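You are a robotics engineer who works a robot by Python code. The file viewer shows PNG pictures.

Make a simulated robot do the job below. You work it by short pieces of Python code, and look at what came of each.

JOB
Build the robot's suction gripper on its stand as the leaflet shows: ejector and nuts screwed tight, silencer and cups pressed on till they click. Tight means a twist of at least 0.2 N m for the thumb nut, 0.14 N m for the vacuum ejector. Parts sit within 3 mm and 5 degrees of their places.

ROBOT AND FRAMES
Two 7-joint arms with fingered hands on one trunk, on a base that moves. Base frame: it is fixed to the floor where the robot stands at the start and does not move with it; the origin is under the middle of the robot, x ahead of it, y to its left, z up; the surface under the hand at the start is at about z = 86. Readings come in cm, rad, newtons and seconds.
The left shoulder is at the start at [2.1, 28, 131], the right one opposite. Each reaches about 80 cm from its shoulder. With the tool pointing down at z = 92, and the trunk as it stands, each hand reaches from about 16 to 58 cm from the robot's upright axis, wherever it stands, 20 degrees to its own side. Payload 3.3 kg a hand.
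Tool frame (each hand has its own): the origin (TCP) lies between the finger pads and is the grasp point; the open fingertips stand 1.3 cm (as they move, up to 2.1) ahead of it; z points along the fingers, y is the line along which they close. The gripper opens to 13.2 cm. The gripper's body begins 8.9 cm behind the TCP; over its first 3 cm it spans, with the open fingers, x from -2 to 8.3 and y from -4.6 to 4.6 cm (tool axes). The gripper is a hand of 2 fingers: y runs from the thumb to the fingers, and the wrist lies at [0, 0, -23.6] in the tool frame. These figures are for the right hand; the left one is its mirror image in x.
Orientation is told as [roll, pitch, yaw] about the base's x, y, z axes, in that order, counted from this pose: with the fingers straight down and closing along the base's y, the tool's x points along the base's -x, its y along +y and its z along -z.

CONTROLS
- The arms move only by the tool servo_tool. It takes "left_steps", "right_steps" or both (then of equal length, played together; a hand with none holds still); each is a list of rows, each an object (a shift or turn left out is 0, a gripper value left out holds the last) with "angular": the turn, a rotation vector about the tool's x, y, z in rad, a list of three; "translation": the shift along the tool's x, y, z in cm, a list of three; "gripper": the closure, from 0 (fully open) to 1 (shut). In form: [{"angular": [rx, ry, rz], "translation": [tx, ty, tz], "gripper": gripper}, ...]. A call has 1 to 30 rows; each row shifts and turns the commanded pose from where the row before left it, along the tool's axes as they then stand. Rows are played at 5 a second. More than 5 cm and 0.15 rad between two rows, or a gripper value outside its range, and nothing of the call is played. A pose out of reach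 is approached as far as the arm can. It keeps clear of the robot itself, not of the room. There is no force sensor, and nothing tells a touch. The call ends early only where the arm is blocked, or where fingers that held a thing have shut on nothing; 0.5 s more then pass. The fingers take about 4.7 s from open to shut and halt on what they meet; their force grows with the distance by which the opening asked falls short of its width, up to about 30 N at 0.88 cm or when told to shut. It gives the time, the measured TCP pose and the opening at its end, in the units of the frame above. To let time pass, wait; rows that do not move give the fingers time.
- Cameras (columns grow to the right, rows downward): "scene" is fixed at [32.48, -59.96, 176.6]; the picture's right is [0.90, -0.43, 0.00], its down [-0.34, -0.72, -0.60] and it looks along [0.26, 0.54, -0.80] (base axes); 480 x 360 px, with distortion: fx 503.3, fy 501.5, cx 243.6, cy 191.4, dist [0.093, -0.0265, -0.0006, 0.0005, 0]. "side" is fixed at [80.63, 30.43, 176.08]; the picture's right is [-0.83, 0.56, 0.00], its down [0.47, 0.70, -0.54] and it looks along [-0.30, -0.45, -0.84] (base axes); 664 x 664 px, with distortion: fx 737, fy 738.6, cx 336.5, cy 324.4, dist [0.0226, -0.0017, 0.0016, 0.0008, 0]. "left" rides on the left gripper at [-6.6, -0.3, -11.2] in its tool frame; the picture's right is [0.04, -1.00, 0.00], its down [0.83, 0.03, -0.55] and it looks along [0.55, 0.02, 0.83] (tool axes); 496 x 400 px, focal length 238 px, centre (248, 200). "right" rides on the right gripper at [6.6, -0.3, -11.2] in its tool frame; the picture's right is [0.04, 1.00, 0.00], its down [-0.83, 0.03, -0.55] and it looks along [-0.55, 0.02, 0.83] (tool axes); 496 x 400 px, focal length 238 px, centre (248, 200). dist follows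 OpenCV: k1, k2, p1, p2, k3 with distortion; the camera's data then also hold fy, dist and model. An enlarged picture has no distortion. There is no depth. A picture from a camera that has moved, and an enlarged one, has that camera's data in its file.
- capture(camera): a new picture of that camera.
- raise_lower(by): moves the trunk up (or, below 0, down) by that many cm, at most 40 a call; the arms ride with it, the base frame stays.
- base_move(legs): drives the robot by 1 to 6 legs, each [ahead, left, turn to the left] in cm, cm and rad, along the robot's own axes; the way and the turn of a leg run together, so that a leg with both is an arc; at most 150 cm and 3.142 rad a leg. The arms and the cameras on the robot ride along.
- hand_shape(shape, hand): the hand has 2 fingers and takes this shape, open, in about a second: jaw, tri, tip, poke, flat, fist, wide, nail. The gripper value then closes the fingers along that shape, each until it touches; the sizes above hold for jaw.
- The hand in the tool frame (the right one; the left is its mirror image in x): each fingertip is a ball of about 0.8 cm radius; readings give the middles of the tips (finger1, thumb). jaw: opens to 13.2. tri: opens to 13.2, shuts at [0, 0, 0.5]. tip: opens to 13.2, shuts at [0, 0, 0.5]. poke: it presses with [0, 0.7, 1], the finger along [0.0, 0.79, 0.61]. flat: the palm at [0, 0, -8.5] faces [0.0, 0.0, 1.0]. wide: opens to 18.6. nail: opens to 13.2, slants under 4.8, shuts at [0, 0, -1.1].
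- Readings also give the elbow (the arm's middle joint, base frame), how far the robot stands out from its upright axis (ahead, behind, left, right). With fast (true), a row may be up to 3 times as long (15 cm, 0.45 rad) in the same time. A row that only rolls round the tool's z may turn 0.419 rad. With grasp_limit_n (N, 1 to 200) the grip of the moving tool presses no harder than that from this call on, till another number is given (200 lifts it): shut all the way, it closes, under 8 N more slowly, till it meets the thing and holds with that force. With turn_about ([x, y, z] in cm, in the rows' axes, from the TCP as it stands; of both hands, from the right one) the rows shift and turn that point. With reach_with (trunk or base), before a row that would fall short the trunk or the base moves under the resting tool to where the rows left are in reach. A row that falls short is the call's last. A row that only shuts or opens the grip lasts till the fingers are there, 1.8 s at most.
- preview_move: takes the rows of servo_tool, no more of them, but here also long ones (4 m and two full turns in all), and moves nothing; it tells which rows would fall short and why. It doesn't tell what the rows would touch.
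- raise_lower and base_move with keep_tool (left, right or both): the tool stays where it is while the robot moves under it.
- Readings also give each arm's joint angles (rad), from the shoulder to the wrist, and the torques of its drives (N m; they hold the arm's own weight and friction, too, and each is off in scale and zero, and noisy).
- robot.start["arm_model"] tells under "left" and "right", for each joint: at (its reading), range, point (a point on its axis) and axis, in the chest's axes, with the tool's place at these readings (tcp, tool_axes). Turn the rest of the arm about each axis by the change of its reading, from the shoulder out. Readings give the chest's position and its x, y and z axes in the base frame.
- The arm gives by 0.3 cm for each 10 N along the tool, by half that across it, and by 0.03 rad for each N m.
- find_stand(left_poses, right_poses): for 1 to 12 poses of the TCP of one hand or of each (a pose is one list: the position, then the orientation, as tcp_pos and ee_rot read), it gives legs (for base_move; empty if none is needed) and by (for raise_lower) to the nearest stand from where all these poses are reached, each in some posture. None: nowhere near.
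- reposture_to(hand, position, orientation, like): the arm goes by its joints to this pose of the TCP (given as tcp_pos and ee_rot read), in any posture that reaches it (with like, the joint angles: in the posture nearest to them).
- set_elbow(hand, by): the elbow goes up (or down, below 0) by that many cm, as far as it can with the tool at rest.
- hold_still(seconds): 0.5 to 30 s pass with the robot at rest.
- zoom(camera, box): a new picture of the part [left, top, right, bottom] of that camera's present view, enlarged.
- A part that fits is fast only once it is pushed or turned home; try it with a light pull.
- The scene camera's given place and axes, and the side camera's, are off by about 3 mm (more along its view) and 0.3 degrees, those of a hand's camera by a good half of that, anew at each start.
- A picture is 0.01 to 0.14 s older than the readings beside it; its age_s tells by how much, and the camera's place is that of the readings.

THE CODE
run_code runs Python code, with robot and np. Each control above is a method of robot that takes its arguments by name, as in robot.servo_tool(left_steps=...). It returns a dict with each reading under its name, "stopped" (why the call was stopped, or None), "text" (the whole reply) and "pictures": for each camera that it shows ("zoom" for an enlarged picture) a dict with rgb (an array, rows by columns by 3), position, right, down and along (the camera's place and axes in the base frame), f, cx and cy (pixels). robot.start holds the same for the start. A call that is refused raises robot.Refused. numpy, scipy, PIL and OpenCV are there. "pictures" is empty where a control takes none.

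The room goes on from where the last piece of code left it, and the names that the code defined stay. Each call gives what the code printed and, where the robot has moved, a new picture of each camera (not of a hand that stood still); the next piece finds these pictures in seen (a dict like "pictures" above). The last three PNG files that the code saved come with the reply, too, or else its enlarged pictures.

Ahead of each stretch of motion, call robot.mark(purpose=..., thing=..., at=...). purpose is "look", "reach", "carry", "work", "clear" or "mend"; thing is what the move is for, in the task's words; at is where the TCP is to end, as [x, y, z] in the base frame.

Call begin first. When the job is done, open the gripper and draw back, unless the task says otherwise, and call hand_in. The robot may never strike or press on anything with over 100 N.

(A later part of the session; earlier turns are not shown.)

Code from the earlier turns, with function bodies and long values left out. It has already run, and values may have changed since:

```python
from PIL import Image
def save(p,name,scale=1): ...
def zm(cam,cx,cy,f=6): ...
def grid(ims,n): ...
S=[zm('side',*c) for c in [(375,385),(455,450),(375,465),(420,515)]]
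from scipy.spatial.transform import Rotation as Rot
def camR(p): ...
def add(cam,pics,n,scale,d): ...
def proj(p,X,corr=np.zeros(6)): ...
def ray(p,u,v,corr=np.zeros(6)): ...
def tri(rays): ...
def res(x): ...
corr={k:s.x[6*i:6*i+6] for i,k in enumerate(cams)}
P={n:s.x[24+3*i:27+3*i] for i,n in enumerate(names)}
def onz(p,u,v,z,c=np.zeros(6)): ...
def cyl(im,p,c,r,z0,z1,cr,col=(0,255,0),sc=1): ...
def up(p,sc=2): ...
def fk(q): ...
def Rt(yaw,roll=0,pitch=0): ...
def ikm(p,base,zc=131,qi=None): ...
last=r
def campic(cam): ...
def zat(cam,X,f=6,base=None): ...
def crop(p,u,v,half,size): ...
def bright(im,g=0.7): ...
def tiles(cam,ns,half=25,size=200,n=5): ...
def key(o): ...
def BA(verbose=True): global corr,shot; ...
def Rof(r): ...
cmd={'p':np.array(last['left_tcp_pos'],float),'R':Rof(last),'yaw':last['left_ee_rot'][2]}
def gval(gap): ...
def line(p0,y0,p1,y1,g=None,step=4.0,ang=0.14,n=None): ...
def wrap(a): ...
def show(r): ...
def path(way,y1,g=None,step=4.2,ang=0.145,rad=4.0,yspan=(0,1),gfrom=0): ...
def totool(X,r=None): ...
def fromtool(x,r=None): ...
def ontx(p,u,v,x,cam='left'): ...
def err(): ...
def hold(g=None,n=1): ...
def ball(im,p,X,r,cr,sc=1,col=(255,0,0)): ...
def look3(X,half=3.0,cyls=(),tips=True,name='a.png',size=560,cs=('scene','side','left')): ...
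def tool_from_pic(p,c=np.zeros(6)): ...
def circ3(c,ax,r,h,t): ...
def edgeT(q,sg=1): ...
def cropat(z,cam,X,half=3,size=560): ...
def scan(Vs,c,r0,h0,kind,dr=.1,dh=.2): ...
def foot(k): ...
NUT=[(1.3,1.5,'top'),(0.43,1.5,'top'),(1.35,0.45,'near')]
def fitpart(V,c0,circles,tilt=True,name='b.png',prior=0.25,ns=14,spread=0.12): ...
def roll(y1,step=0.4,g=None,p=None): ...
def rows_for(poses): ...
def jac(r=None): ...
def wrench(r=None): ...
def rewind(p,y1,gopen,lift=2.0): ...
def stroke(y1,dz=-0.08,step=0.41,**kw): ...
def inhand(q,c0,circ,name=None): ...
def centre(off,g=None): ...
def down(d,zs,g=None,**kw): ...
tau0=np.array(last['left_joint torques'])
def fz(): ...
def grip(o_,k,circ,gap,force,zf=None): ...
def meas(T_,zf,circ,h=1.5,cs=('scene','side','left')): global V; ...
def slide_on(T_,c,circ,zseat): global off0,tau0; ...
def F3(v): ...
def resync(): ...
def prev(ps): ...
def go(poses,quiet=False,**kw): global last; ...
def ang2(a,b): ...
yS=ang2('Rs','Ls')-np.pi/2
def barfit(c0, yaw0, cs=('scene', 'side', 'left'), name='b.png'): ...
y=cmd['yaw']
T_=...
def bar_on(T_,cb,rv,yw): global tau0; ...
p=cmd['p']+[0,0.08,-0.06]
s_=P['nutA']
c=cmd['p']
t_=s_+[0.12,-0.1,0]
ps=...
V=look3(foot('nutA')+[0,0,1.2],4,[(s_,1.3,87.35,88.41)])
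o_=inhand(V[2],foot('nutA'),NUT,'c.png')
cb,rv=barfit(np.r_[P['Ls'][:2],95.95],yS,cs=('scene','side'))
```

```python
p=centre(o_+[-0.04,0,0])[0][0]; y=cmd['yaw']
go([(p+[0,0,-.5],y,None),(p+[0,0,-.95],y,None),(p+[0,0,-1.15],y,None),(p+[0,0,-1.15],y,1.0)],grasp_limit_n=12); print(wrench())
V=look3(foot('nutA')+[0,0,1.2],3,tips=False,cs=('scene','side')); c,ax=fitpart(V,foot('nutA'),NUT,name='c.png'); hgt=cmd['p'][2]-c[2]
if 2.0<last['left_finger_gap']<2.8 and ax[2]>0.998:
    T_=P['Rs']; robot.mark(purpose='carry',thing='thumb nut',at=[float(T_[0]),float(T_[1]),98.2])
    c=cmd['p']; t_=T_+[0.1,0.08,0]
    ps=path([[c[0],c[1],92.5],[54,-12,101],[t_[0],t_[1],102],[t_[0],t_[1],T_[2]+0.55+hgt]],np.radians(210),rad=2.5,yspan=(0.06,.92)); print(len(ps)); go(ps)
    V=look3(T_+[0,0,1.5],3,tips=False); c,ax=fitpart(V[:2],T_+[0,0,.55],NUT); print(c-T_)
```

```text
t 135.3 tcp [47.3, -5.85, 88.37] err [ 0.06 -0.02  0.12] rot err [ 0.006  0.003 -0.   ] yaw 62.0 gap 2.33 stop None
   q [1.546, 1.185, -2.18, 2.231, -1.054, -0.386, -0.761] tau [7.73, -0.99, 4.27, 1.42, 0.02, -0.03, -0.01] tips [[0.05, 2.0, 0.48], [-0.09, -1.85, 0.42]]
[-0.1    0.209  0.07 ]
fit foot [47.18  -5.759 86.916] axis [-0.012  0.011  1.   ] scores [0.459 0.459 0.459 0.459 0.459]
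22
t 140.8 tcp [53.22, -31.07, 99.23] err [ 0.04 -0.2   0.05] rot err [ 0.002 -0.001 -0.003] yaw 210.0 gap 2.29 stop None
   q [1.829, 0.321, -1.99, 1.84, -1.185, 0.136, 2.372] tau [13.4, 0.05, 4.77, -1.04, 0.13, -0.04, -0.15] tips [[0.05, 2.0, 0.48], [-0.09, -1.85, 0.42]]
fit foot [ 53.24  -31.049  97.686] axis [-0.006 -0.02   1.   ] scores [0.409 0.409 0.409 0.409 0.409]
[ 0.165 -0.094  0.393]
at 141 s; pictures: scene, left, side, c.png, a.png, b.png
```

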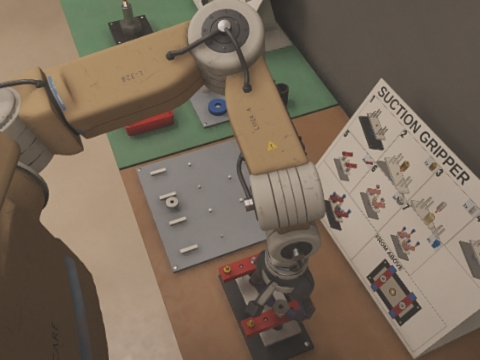

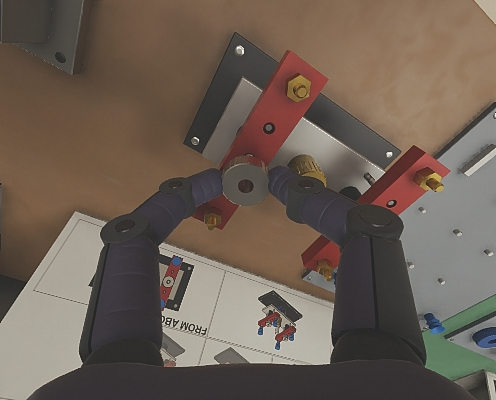

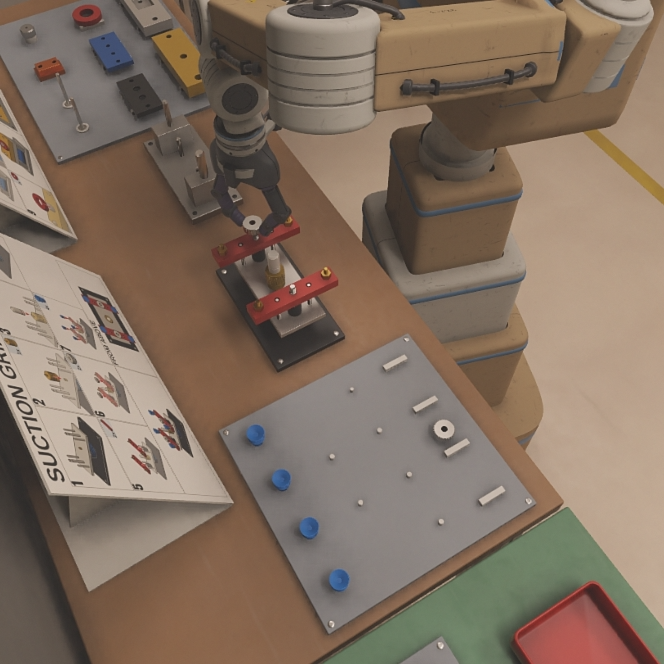

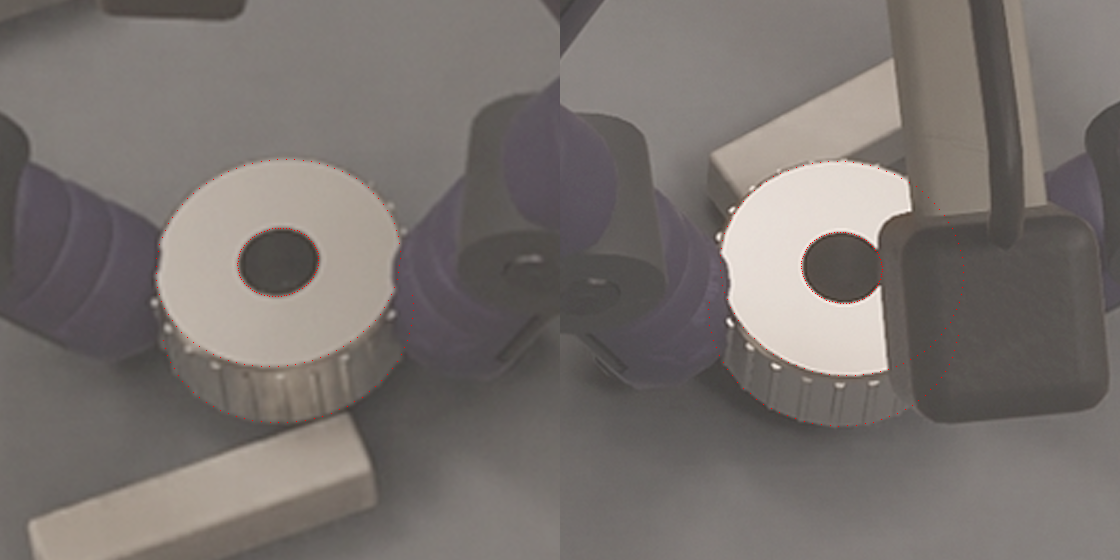

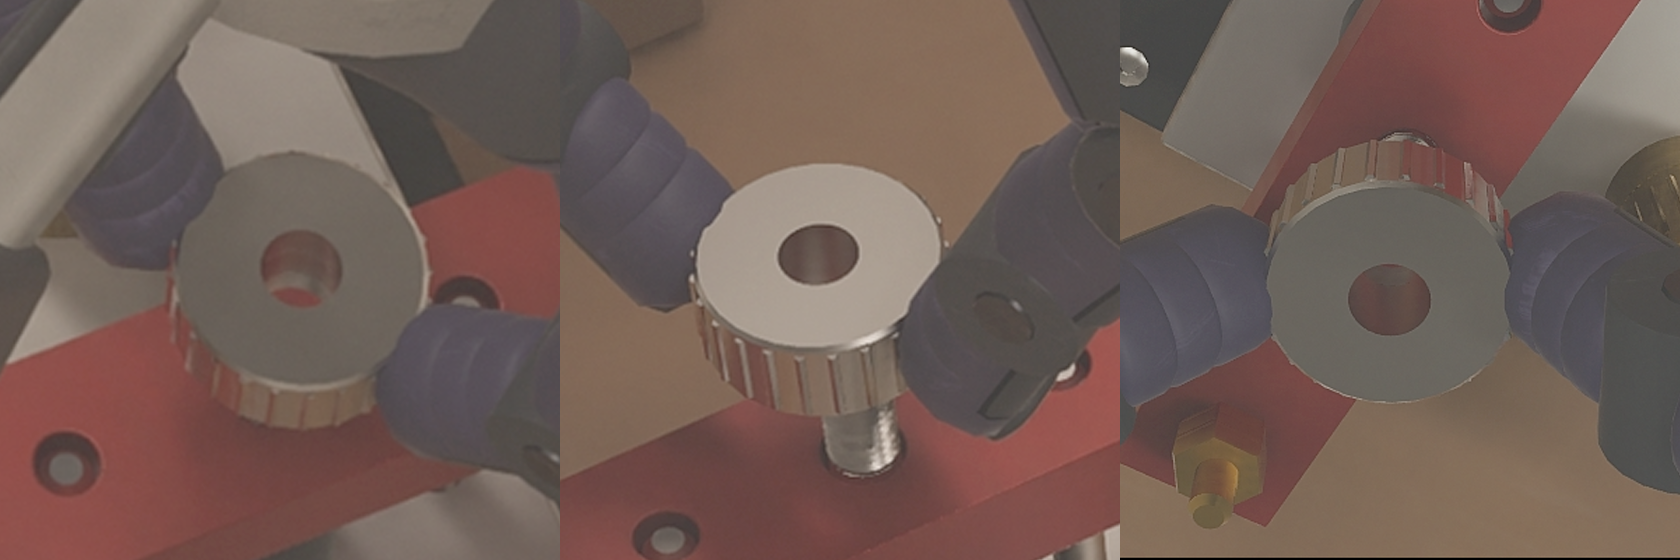

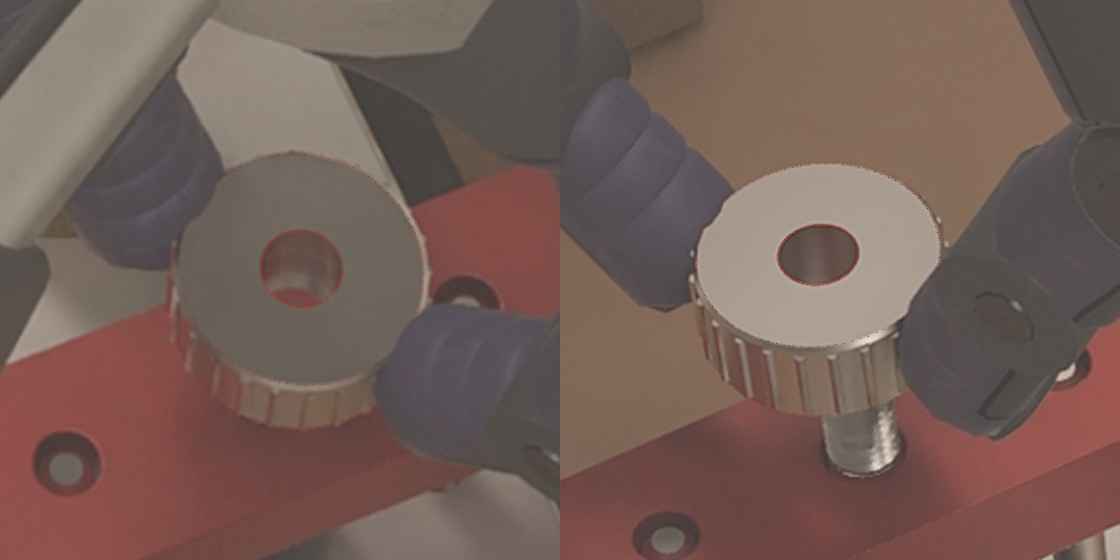

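```python
off0=cmd['p'][2]-c[2]; tau0=np.array(last['left_joint torques'])
TT=T_+[0.012,0.008,0]
down(TT-c,[0.05,0.2,0.45,0.72,1.0])
c,ax,g=meas(TT,96.7,NUT,h=1.0)
if g<0.12:
    down((TT-c)*.7,[0.2,0.42]); c,ax,g=meas(TT,96.4,NUT,h=1.0)
```

```text
t 142.3 tcp [52.9, -30.87, 98.05] err [-0.12 -0.1  -0.13] rot err [ 0.    -0.002 -0.003] yaw 210.0 gap 2.27 stop None
   q [1.805, 0.321, -1.997, 1.847, -1.176, 0.106, 2.377] tau [12.76, 0.1, 4.95, -0.21, -0.15, 0.54, -0.08] tips [[0.05, 2.0, 0.48], [-0.07, -1.74, 0.39]]
wrench [-2.161  1.351 -0.   ]
fit foot [ 53.066 -30.915  96.677] axis [-0.034 -0.039  0.999] scores [0.382 0.382 0.382 0.382 0.382]
rel [-0.021  0.031 -0.615] give -0.008 F [-2.143  1.559  1.658]
t 143.1 tcp [53.09, -30.95, 97.92] err [ 0.05 -0.16  0.16] rot err [-0.001 -0.007 -0.002] yaw 210.0 gap 2.22 stop None
   q [1.799, 0.321, -2.0, 1.841, -1.173, 0.103, 2.372] tau [10.52, -1.14, 3.53, -0.42, 0.02, 0.43, -0.11] tips [[0.05, 2.0, 0.48], [-0.07, -1.74, 0.39]]
wrench [-1.872  0.686 -0.03 ]
fit foot [ 53.087 -30.952  96.586] axis [-0.001 -0.004  1.   ] scores [0.396 0.396 0.396 0.396 0.396]
rel [ 0.    -0.005 -0.706] give 0.321 F [-1.783  0.854 -5.839]
at 143 s; pictures: scene, left, side, a.png, b.png
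```

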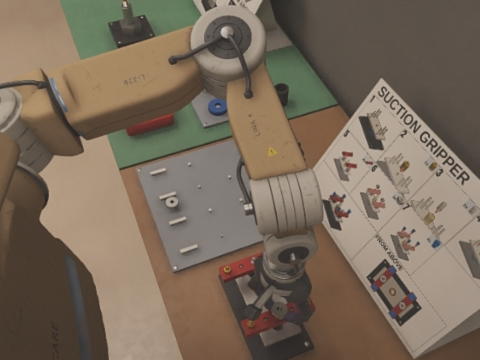

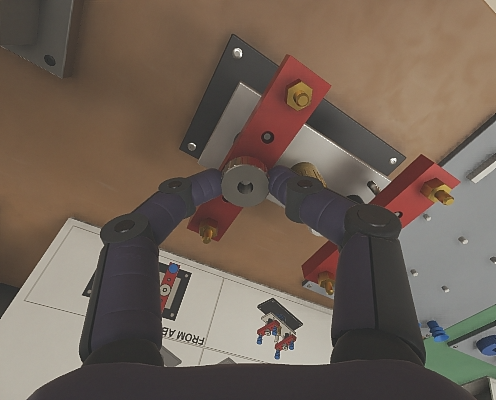

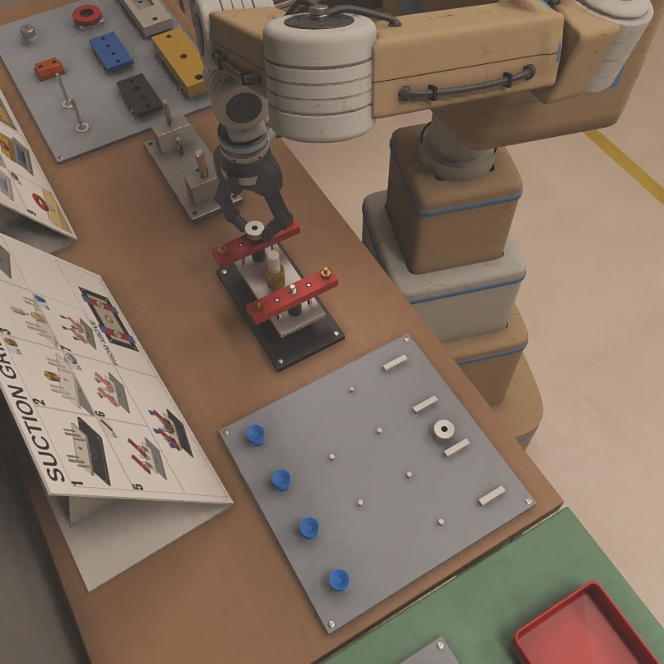

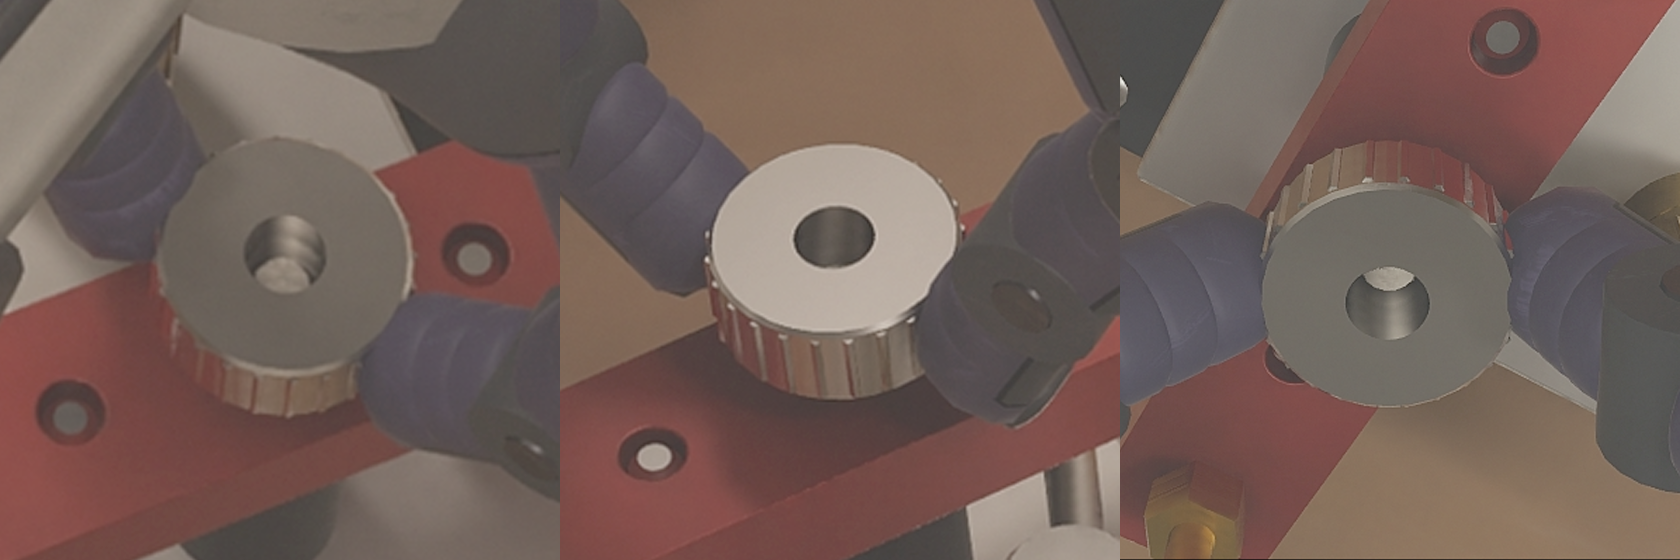

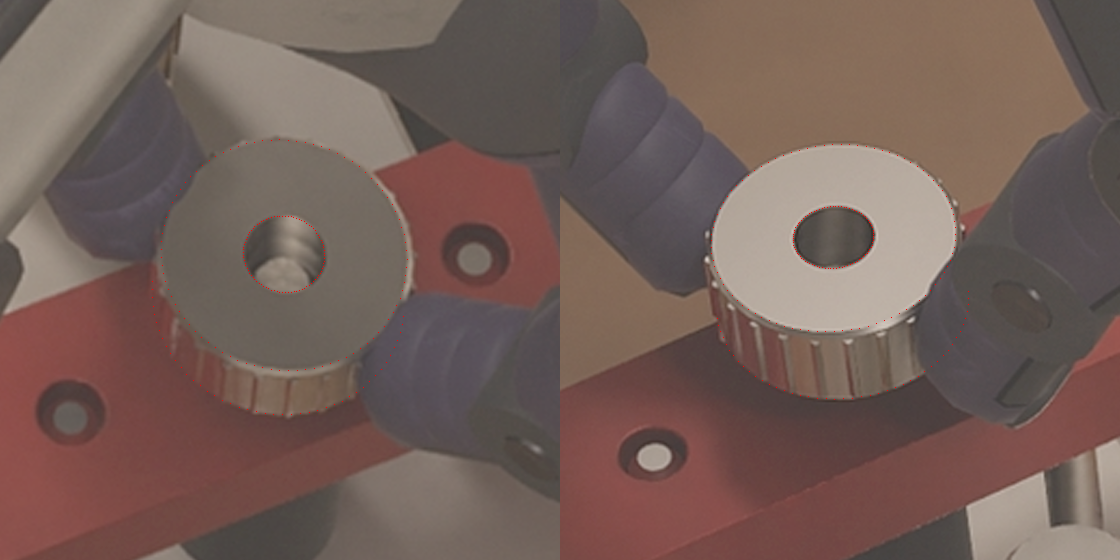

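```python
robot.mark(purpose='work',thing='thumb nut',at=[float(T_[0]),float(T_[1]),97.5])
zs=[c[2]]
p=cmd['p']+[0.08,-0.08,0]
go([(p,cmd['yaw']-0.1,None)]+roll(np.radians(-88),0.35,p=p)); print(wrench(),cmd['p'])
c,ax,g=meas(TT,96.48,NUT,h=1.0); zs.append(c[2]); print(np.diff(zs))
print(inhand(V[2],np.r_[TT[:2],c[2]],NUT))
```

```text
t 146.8 tcp [52.9, -30.98, 97.99] err [-0.22 -0.11  0.23] rot err [ 0.003  0.001 -0.001] yaw -88.0 gap 2.22 stop None
   q [1.983, 0.202, -2.299, 1.864, -0.859, 0.209, -2.735] tau [12.85, -0.73, 3.68, -1.93, 0.21, -0.03, -0.14] tips [[0.07, 1.92, 0.48], [0.03, -1.73, 0.4]]
[-0.206 -0.408 -0.06 ] [ 53.117 -30.874  97.756]
fit foot [ 53.106 -30.959  96.48 ] axis [-0.012  0.004  1.   ] scores [0.367 0.367 0.367 0.367 0.367]
rel [ 0.019 -0.012 -0.813] give 0.214 F [ 0.037 -0.235 -2.816]
[-0.107]
fit foot [ 53.203 -31.117  96.49 ] axis [-0.  0.  1.] scores [0.408 0.408 0.408 0.408 0.408]
[-0.075  0.06   0.5  ]
at 147 s; pictures: scene, left, side, a.png, b.png
```

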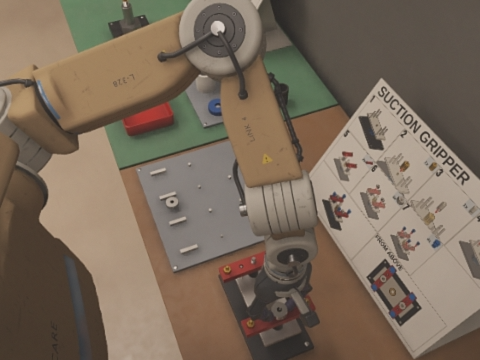

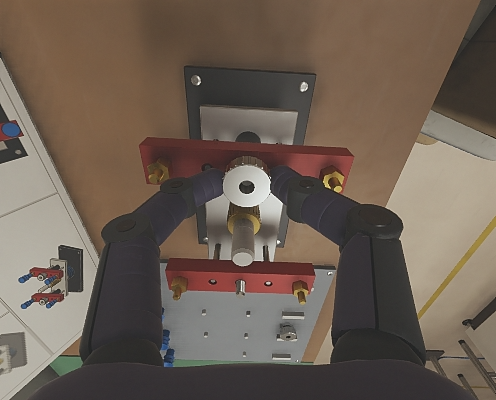

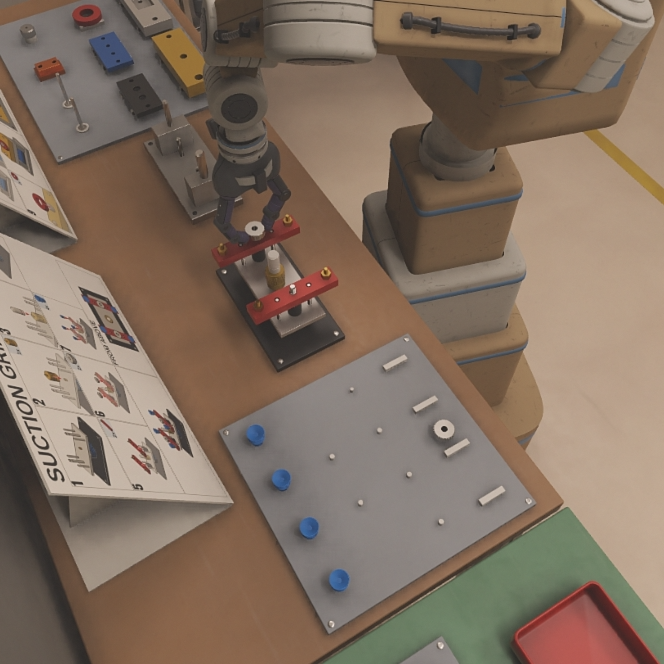

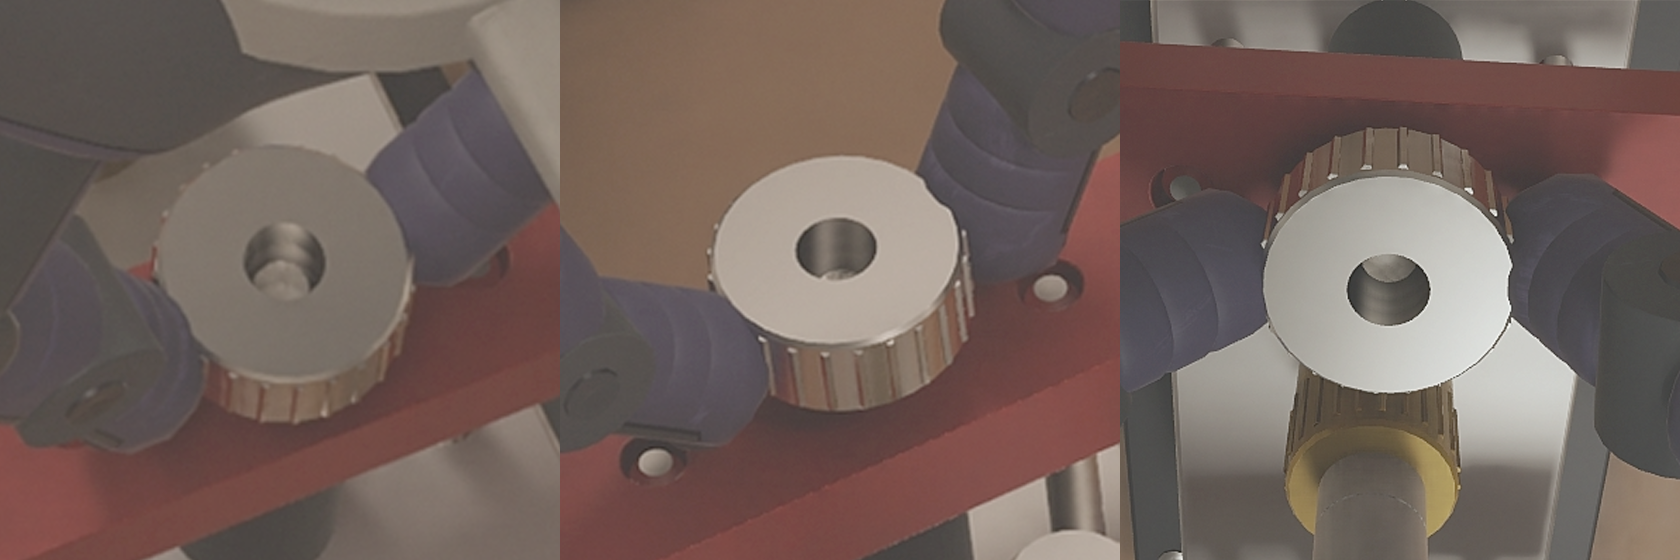

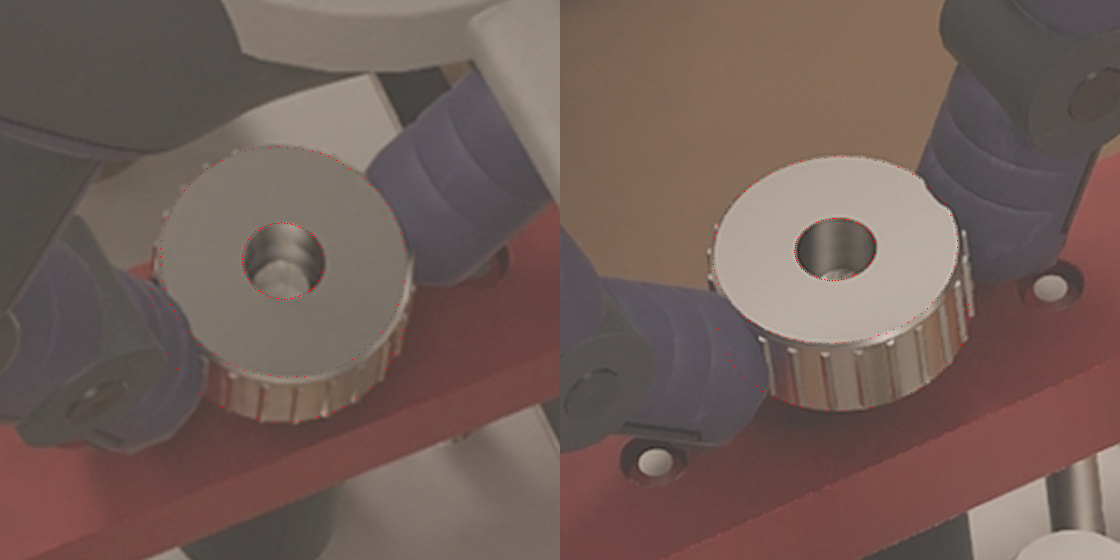

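```python
pcR=np.array([53.15,-30.92])
def nutz(TT,zf):
    global V
    V=look3(np.r_[TT[:2],97.3],3,tips=False); c,ax=fitpart(V[:2],np.r_[TT[:2],zf],NUT,tilt=False); return c
for k in range(2):
    go(rewind(np.r_[pcR,zs[-1]+1.33],np.radians(236),gval(3.3),lift=0),quiet=True)
    stroke(np.radians(-92),dz=-0.1,grasp_limit_n=10)
    c=nutz(TT,zs[-1]-.11); zs.append(c[2]); print(np.diff(zs),inhand(V[2],np.r_[TT[:2],c[2]],NUT))
    if zs[-2]-zs[-1]<0.09 or wrench()[2]<-0.13 or np.linalg.norm(wrench()[:2])>5: break
```

```text
t 155.4 tcp [52.97, -30.92, 97.56] err [-0.18  0.   -0.15] rot err [ 0.007 -0.    -0.008] yaw -92.0 gap 2.26 stop None
   q [1.979, 0.195, -2.307, 1.861, -0.853, 0.208, -2.81] tau [15.09, -0.44, 4.44, -2.18, 0.1, -0.18, -0.13] tips [[-0.05, 1.95, 0.53], [0.02, -1.93, 0.54]]
wrench [ 0.514 -0.308 -0.05 ]
fit foot [ 53.089 -30.956  96.373] axis [ 0. -0.  1.] scores [0.375 0.375 0.375 0.375 0.375]
fit foot [ 53.152 -31.08   96.293] axis [0. 0. 1.] scores [0.379 0.379 0.379 0.379 0.379]
[-0.107 -0.107] [-0.164  0.013  0.499]
t 164.2 tcp [53.1, -30.88, 97.61] err [-0.05  0.04  0.01] rot err [ 0.005 -0.    -0.002] yaw -92.0 gap 2.16 stop None
   q [1.976, 0.197, -2.306, 1.859, -0.853, 0.208, -2.808] tau [13.93, 0.28, 4.29, -2.48, 0.01, -0.16, -0.11] tips [[0.04, 1.94, 0.43], [-0.01, -1.96, 0.52]]
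wrench [ 0.54  -0.012 -0.03 ]
fit foot [ 53.09  -30.955  96.261] axis [-0.  0.  1.] scores [0.362 0.362 0.362 0.362 0.362]
fit foot [ 53.113 -30.864  96.251] axis [-0.  0.  1.] scores [0.381 0.381 0.381 0.381 0.381]
[-0.107 -0.107 -0.112] [-0.098 -0.001  0.499]
at 164 s; pictures: scene, left, side, a.png, b.png
```

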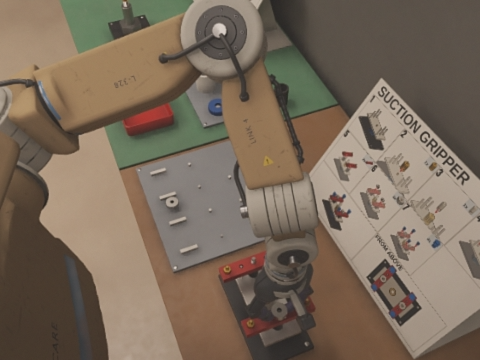

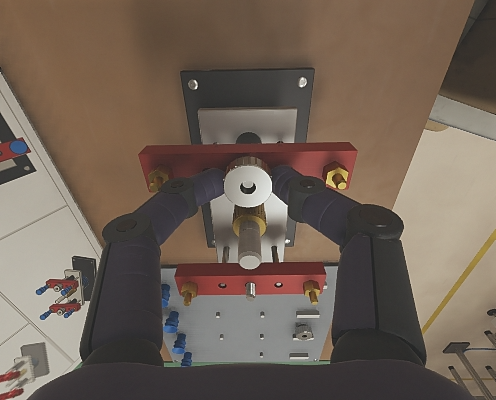

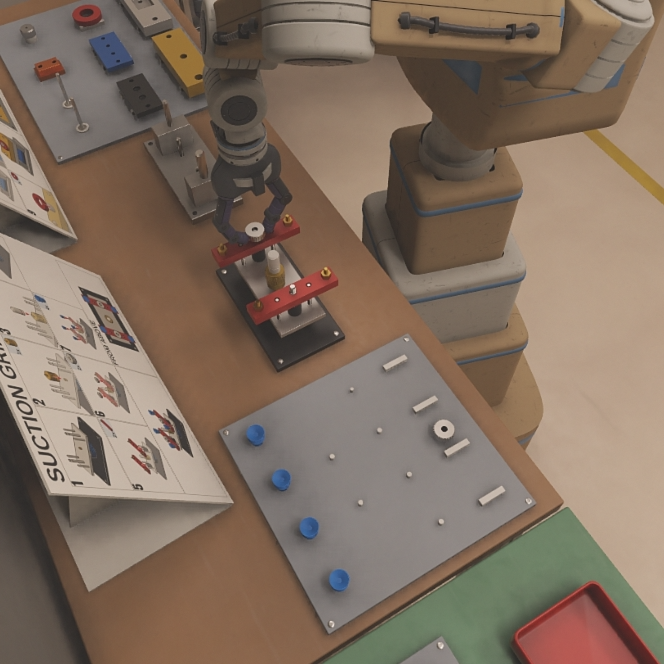

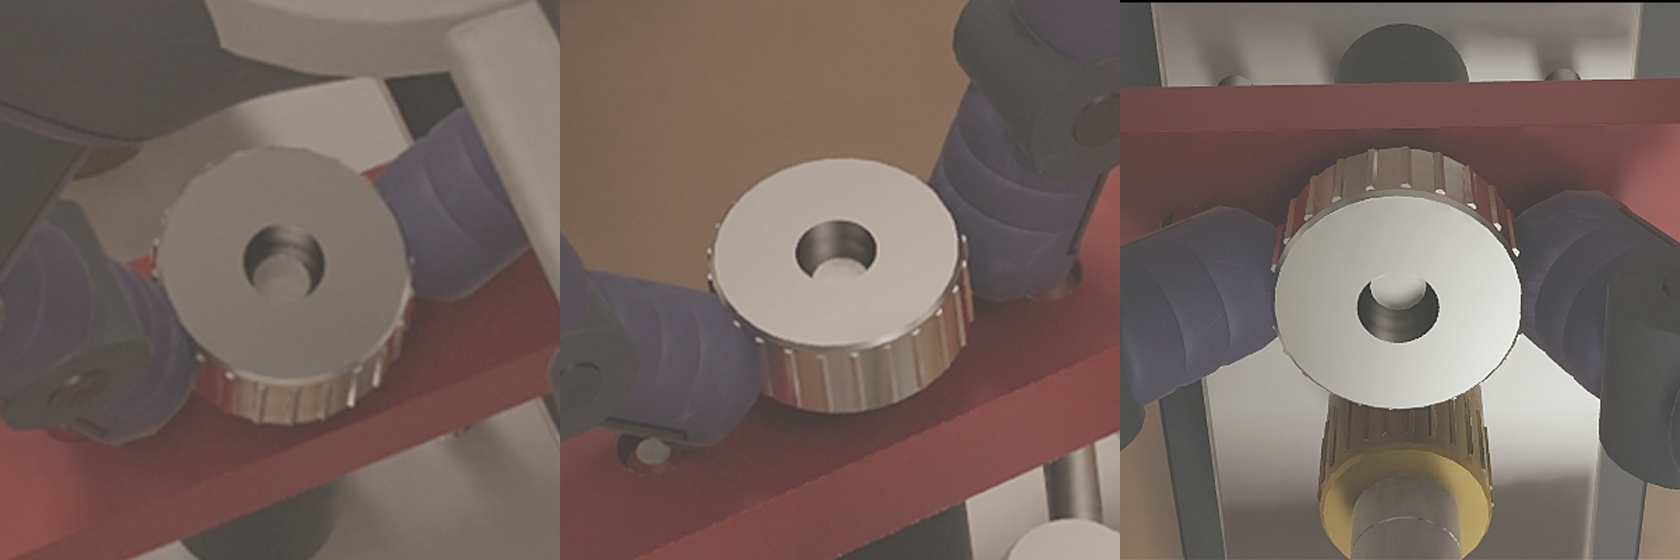

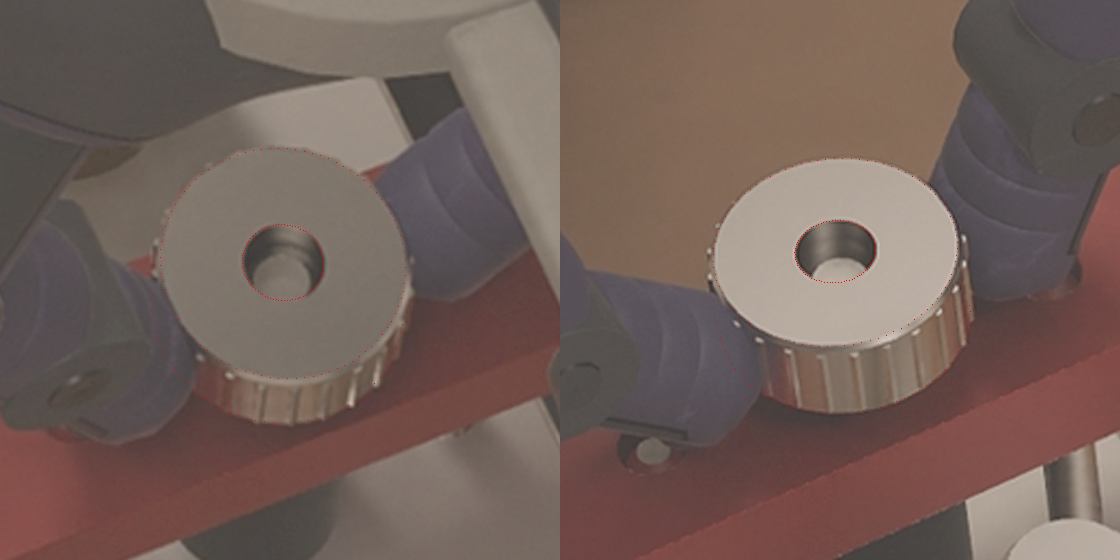

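```python
turnedR=298+328*2
go(rewind(np.r_[pcR+[0,-0.03],97.72],np.radians(236),gval(3.3),lift=0),quiet=True)
stroke(np.radians(100),dz=-0.08,grasp_limit_n=14)
def seated(): w=wrench(); return w[2]<-0.14 or np.linalg.norm(w[:2])>6
for yd in (36,-28,-92):
    if seated(): break
    go(roll(np.radians(yd),0.38)); print(wrench())
c=nutz(TT,zs[-1]-.08); zs.append(c[2]); print(np.diff(zs),inhand(V[2],np.r_[TT[:2],c[2]],NUT))
```

```text
t 171.1 tcp [53.02, -31.02, 97.6] err [-0.13 -0.07 -0.04] rot err [ 0.004  0.002 -0.003] yaw 100.0 gap 2.13 stop None
   q [1.939, 0.23, -2.238, 1.854, -0.929, 0.187, 0.518] tau [13.21, -0.77, 5.79, -0.89, 0.71, 0.33, -0.08] tips [[-0.01, 1.76, 0.46], [-0.03, -1.78, 0.48]]
wrench [-2.204 -1.482  0.   ]
t 172.1 tcp [53.02, -31.05, 97.59] err [-0.13 -0.1  -0.05] rot err [ 0.     0.001 -0.   ] yaw 36.0 gap 2.14 stop None
   q [1.939, 0.23, -2.241, 1.857, -0.923, 0.183, -0.595] tau [13.66, -0.18, 4.66, -0.1, 0.2, 0.42, -0.11] tips [[-0.01, 1.76, 0.46], [-0.03, -1.78, 0.48]]
[-1.98   0.253 -0.03 ]
t 173.2 tcp [52.99, -31.07, 97.58] err [-0.16 -0.12 -0.06] rot err [ 0.001 -0.002 -0.   ] yaw -28.0 gap 2.14 stop None
   q [1.95, 0.223, -2.257, 1.859, -0.906, 0.188, -1.705] tau [13.56, 0.35, 4.78, -0.86, 0.08, 0.61, -0.12] tips [[-0.01, 1.76, 0.46], [-0.03, -1.78, 0.48]]
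[-2.592  0.922 -0.04 ]
t 174.3 tcp [53.01, -31.08, 97.66] err [-0.14 -0.13  0.02] rot err [ 0.006  0.004 -0.   ] yaw -92.0 gap 2.14 stop None
   q [1.967, 0.208, -2.283, 1.855, -0.878, 0.206, -2.812] tau [14.61, -0.11, 4.25, -2.32, -0.05, 0.12, -0.13] tips [[-0.02, 1.91, 0.49], [-0.03, -1.78, 0.48]]
[-0.492  0.613 -0.05 ]
fit foot [ 53.089 -30.955  96.145] axis [ 0. -0.  1.] scores [0.365 0.365 0.365 0.365 0.365]
fit foot [ 53.037 -30.983  96.157] axis [ 0. -0.  1.] scores [0.359 0.359 0.359 0.359 0.359]
[-0.107 -0.107 -0.112 -0.116] [-0.035  0.03   0.5  ]
at 174 s; pictures: scene, side, a.png, b.png
```

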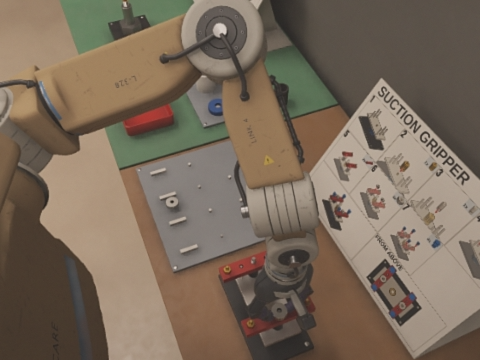

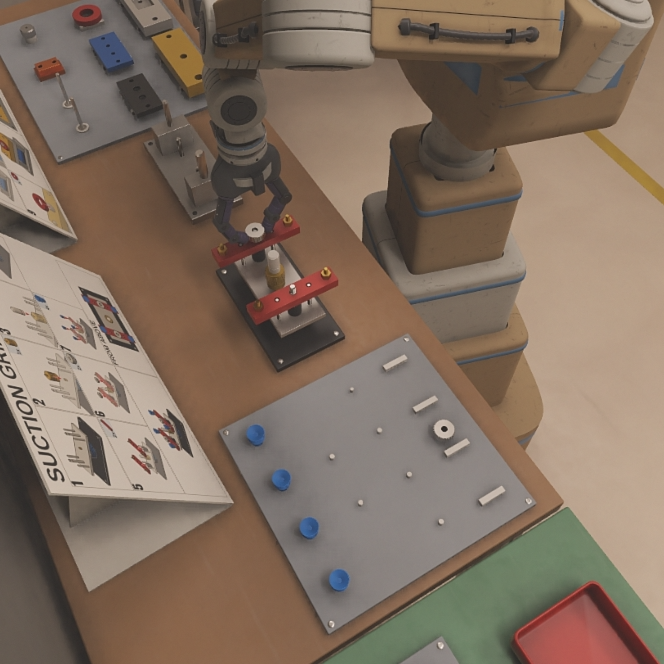

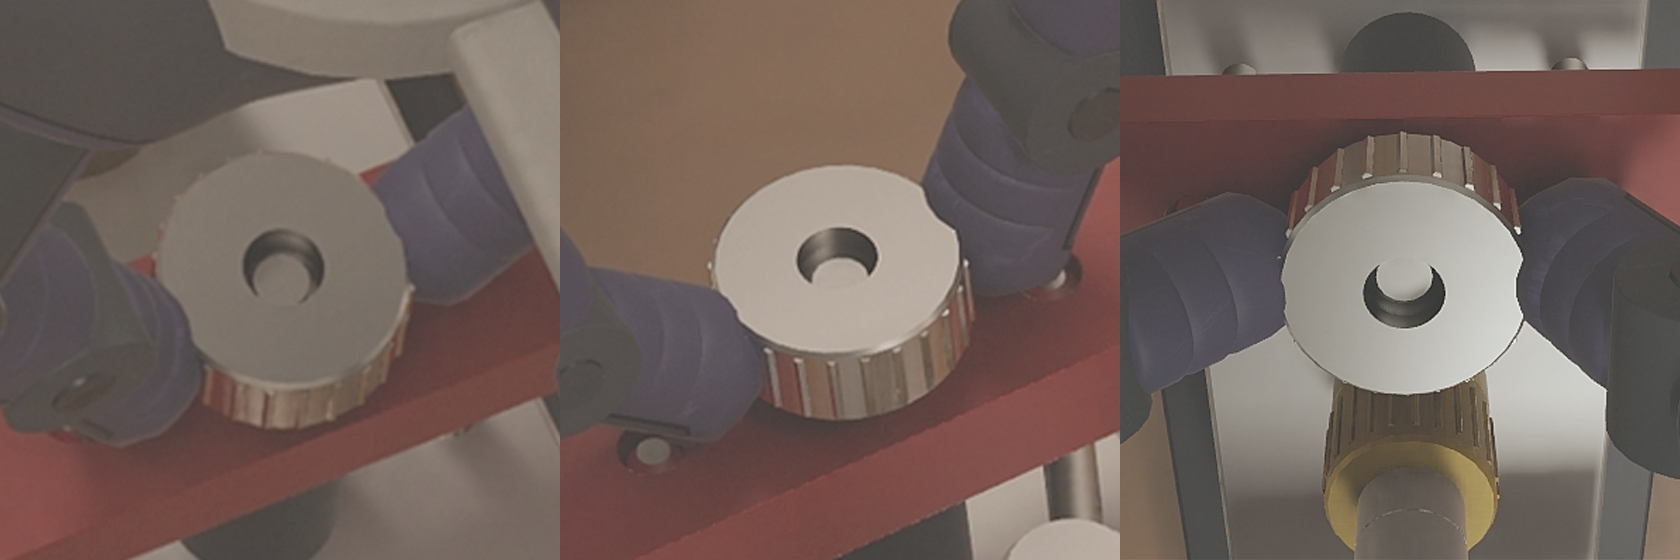

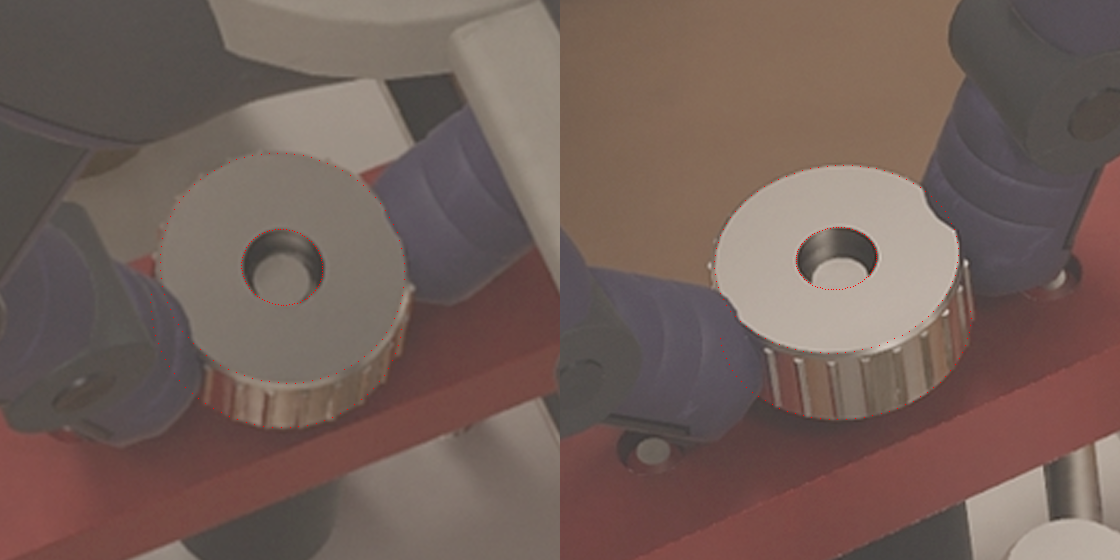

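```python
go(rewind(np.r_[pcR+[0.03,-0.03],97.6],np.radians(205),gval(3.2),lift=0),quiet=True)
stroke(np.radians(95),dz=-0.05,grasp_limit_n=18)
for yd in (70,48,36,14,-8,-30):
    if seated(): break
    go(roll(np.radians(yd),0.22)); print(wrench())
c=nutz(TT,zs[-1]-.05); zs.append(c[2]); print(np.diff(zs),inhand(V[2],np.r_[TT[:2],c[2]],NUT))
```

```text
t 180.8 tcp [53.0, -30.93, 97.66] err [-0.18  0.02  0.11] rot err [ 0.001  0.    -0.003] yaw 95.0 gap 2.06 stop None
   q [1.899, 0.257, -2.176, 1.845, -0.993, 0.162, 0.408] tau [15.07, -0.72, 5.32, -2.03, 0.06, -0.17, -0.12] tips [[0.01, 1.8, 0.53], [0.07, -1.85, 0.51]]
wrench [ 0.528 -0.155 -0.04 ]
t 182.1 tcp [52.98, -30.93, 97.65] err [-0.2   0.02  0.1 ] rot err [ 0.004  0.003 -0.002] yaw 70.0 gap 2.06 stop None
   q [1.923, 0.241, -2.217, 1.85, -0.951, 0.18, -0.014] tau [13.71, 0.1, 5.22, -0.74, -0.04, 0.37, -0.06] tips [[0.01, 1.8, 0.53], [0.07, -1.85, 0.51]]
[-1.531  0.875  0.02 ]
t 183.0 tcp [52.97, -30.94, 97.65] err [-0.21  0.01  0.1 ] rot err [0.005 0.001 0.001] yaw 48.0 gap 2.06 stop None
   q [1.93, 0.234, -2.231, 1.852, -0.935, 0.183, -0.387] tau [13.75, -0.2, 4.15, -0.49, -0.08, 0.59, -0.16] tips [[0.01, 1.8, 0.53], [0.07, -1.85, 0.51]]
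[-2.338  1.38  -0.08 ]
t 183.6 tcp [52.96, -30.94, 97.64] err [-0.22  0.01  0.09] rot err [0.002 0.003 0.003] yaw 36.0 gap 2.06 stop None
   q [1.943, 0.225, -2.251, 1.854, -0.913, 0.188, -0.59] tau [13.61, -0.6, 4.25, -0.62, -0.15, 0.63, -0.14] tips [[0.01, 1.8, 0.53], [0.07, -1.85, 0.51]]
[-2.41   1.662 -0.06 ]
t 184.4 tcp [52.95, -30.94, 97.63] err [-0.23  0.01  0.08] rot err [ 0.002  0.003 -0.003] yaw 14.0 gap 2.06 stop None
   q [1.944, 0.223, -2.253, 1.855, -0.911, 0.188, -0.977] tau [14.03, -0.58, 4.22, -0.73, -0.19, 0.67, -0.16] tips [[0.01, 1.8, 0.53], [0.07, -1.85, 0.51]]
[-2.516  1.862 -0.08 ]
t 185.2 tcp [53.04, -31.06, 97.38] err [-0.14 -0.11 -0.17] rot err [0.    0.002 0.004] yaw -8.0 gap 2.06 stop None
   q [1.937, 0.23, -2.239, 1.854, -0.927, 0.185, -1.36] tau [13.95, -0.28, 4.58, -1.03, -0.02, 0.63, -0.16] tips [[0.01, 1.8, 0.53], [0.07, -1.85, 0.51]]
[-2.559  1.263 -0.08 ]
t 186.0 tcp [53.03, -31.05, 97.38] err [-0.15 -0.1  -0.17] rot err [0.003 0.002 0.004] yaw -30.0 gap 2.06 stop None
   q [1.934, 0.229, -2.238, 1.854, -0.929, 0.182, -1.742] tau [14.25, -0.49, 4.4, -0.16, -0.12, 0.63, -0.27] tips [[0.01, 1.8, 0.53], [0.07, -1.85, 0.51]]
[-2.424  1.637 -0.19 ]
fit foot [ 53.106 -30.888  96.154] axis [0. 0. 1.] scores [0.061 0.061 0.061 0.061 0.061]
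fit foot [ 53.071 -30.959  95.994] axis [0. 0. 1.] scores [0.347 0.347 0.347 0.347 0.347]
[-0.107 -0.107 -0.112 -0.116  0.008] [-0.199  0.012  0.499]
at 186 s; pictures: scene, left, side, a.png, b.png
```

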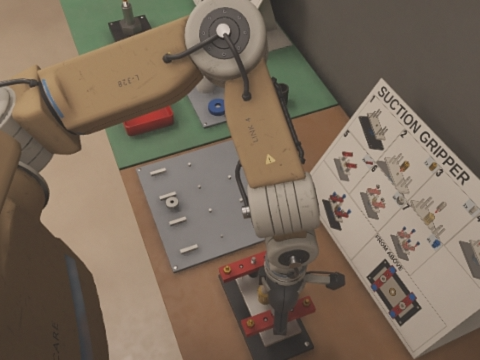

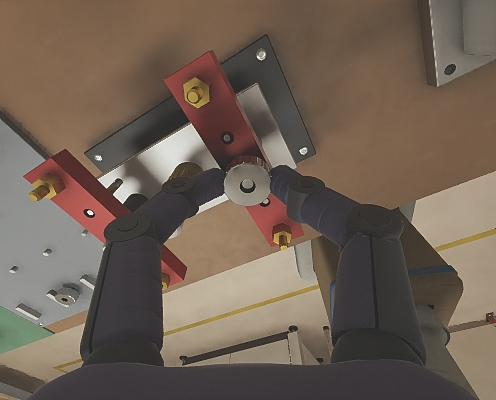

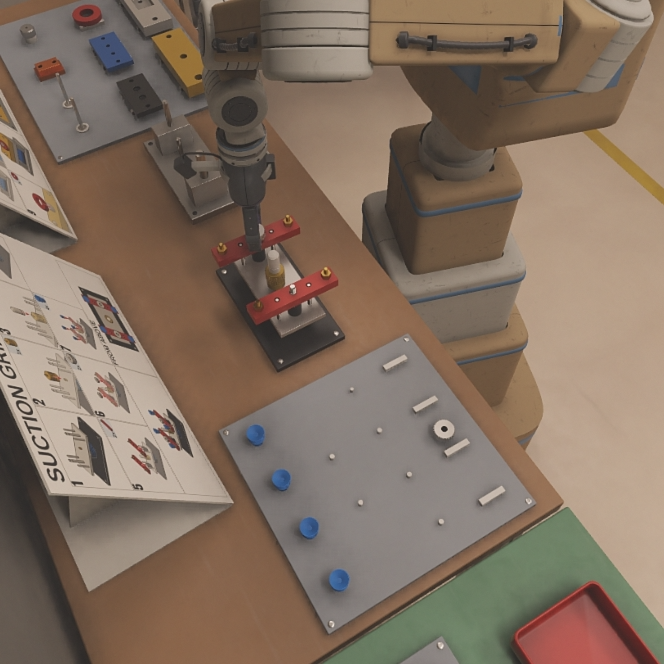

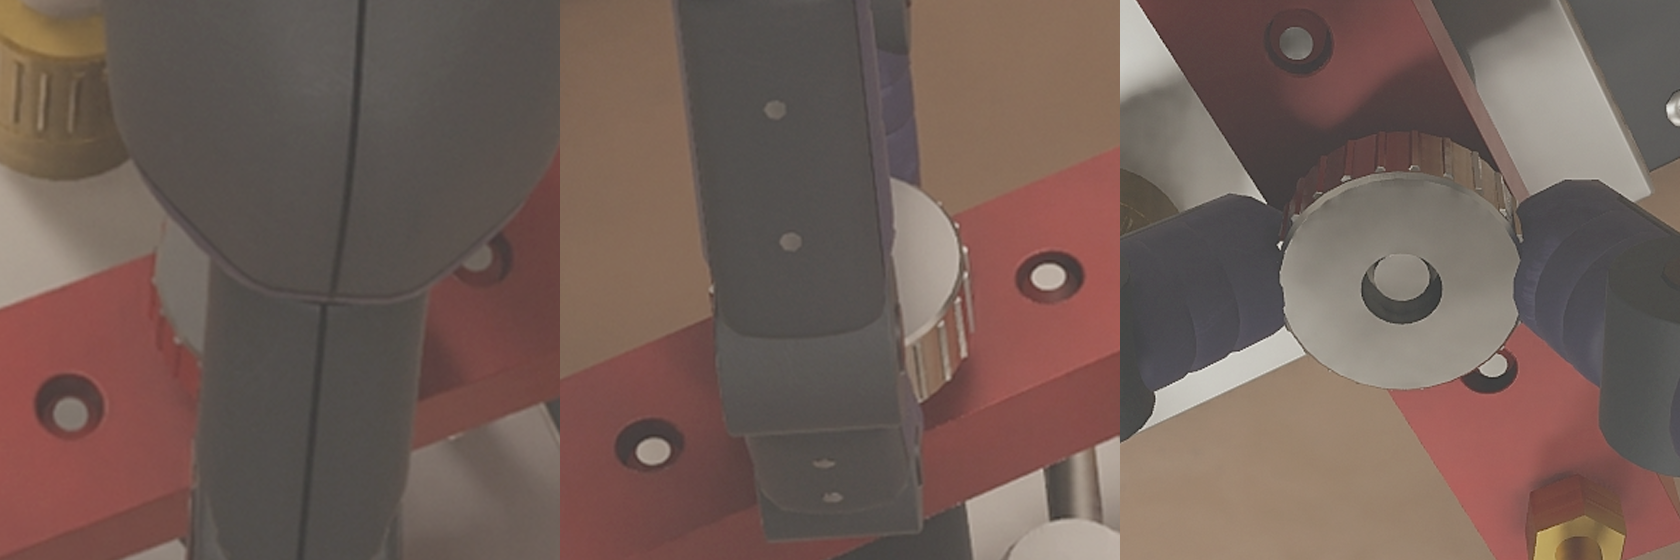

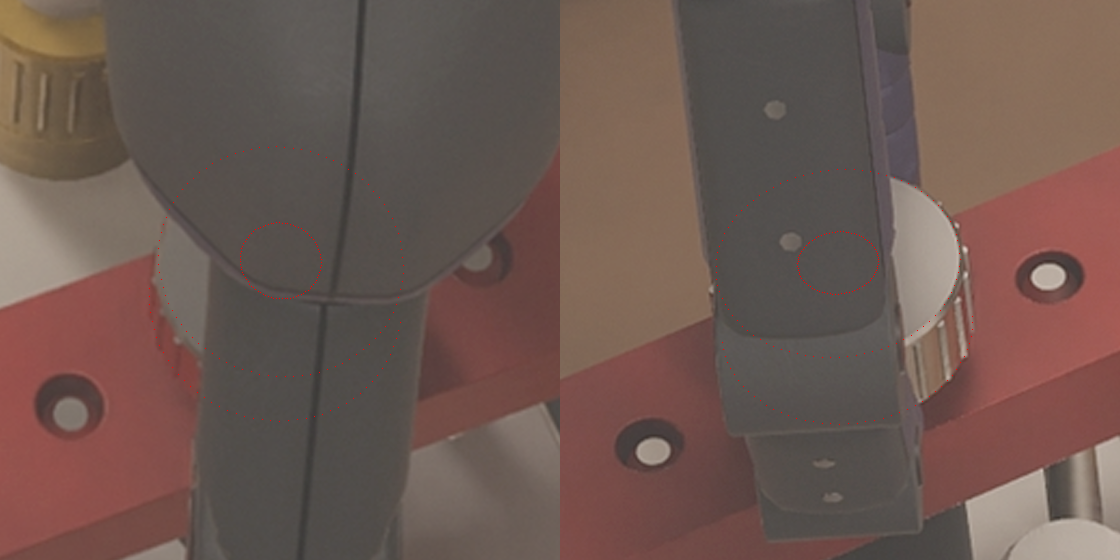

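```python
Va=look3(np.r_[TT[:2],97.2],1.9,tips=False,name='a.png')
go(hold(1.0)+roll(cmd['yaw']-0.12,0.04),grasp_limit_n=30); print(wrench())
Vb=look3(np.r_[TT[:2],97.2],1.9,tips=False,name='b.png')
```

```text
t 187.3 tcp [53.03, -31.06, 97.39] err [-0.15 -0.11 -0.16] rot err [0.005 0.    0.01 ] yaw -36.9 gap 2.06 stop None
   q [1.941, 0.223, -2.25, 1.852, -0.915, 0.187, -1.855] tau [14.75, -0.23, 4.87, -1.0, -0.37, 0.4, -0.34] tips [[0.01, 1.8, 0.53], [0.02, -1.81, 0.42]]
[-1.206  2.127 -0.26 ]
at 187 s; pictures: scene, left, side, a.png, b.png
```

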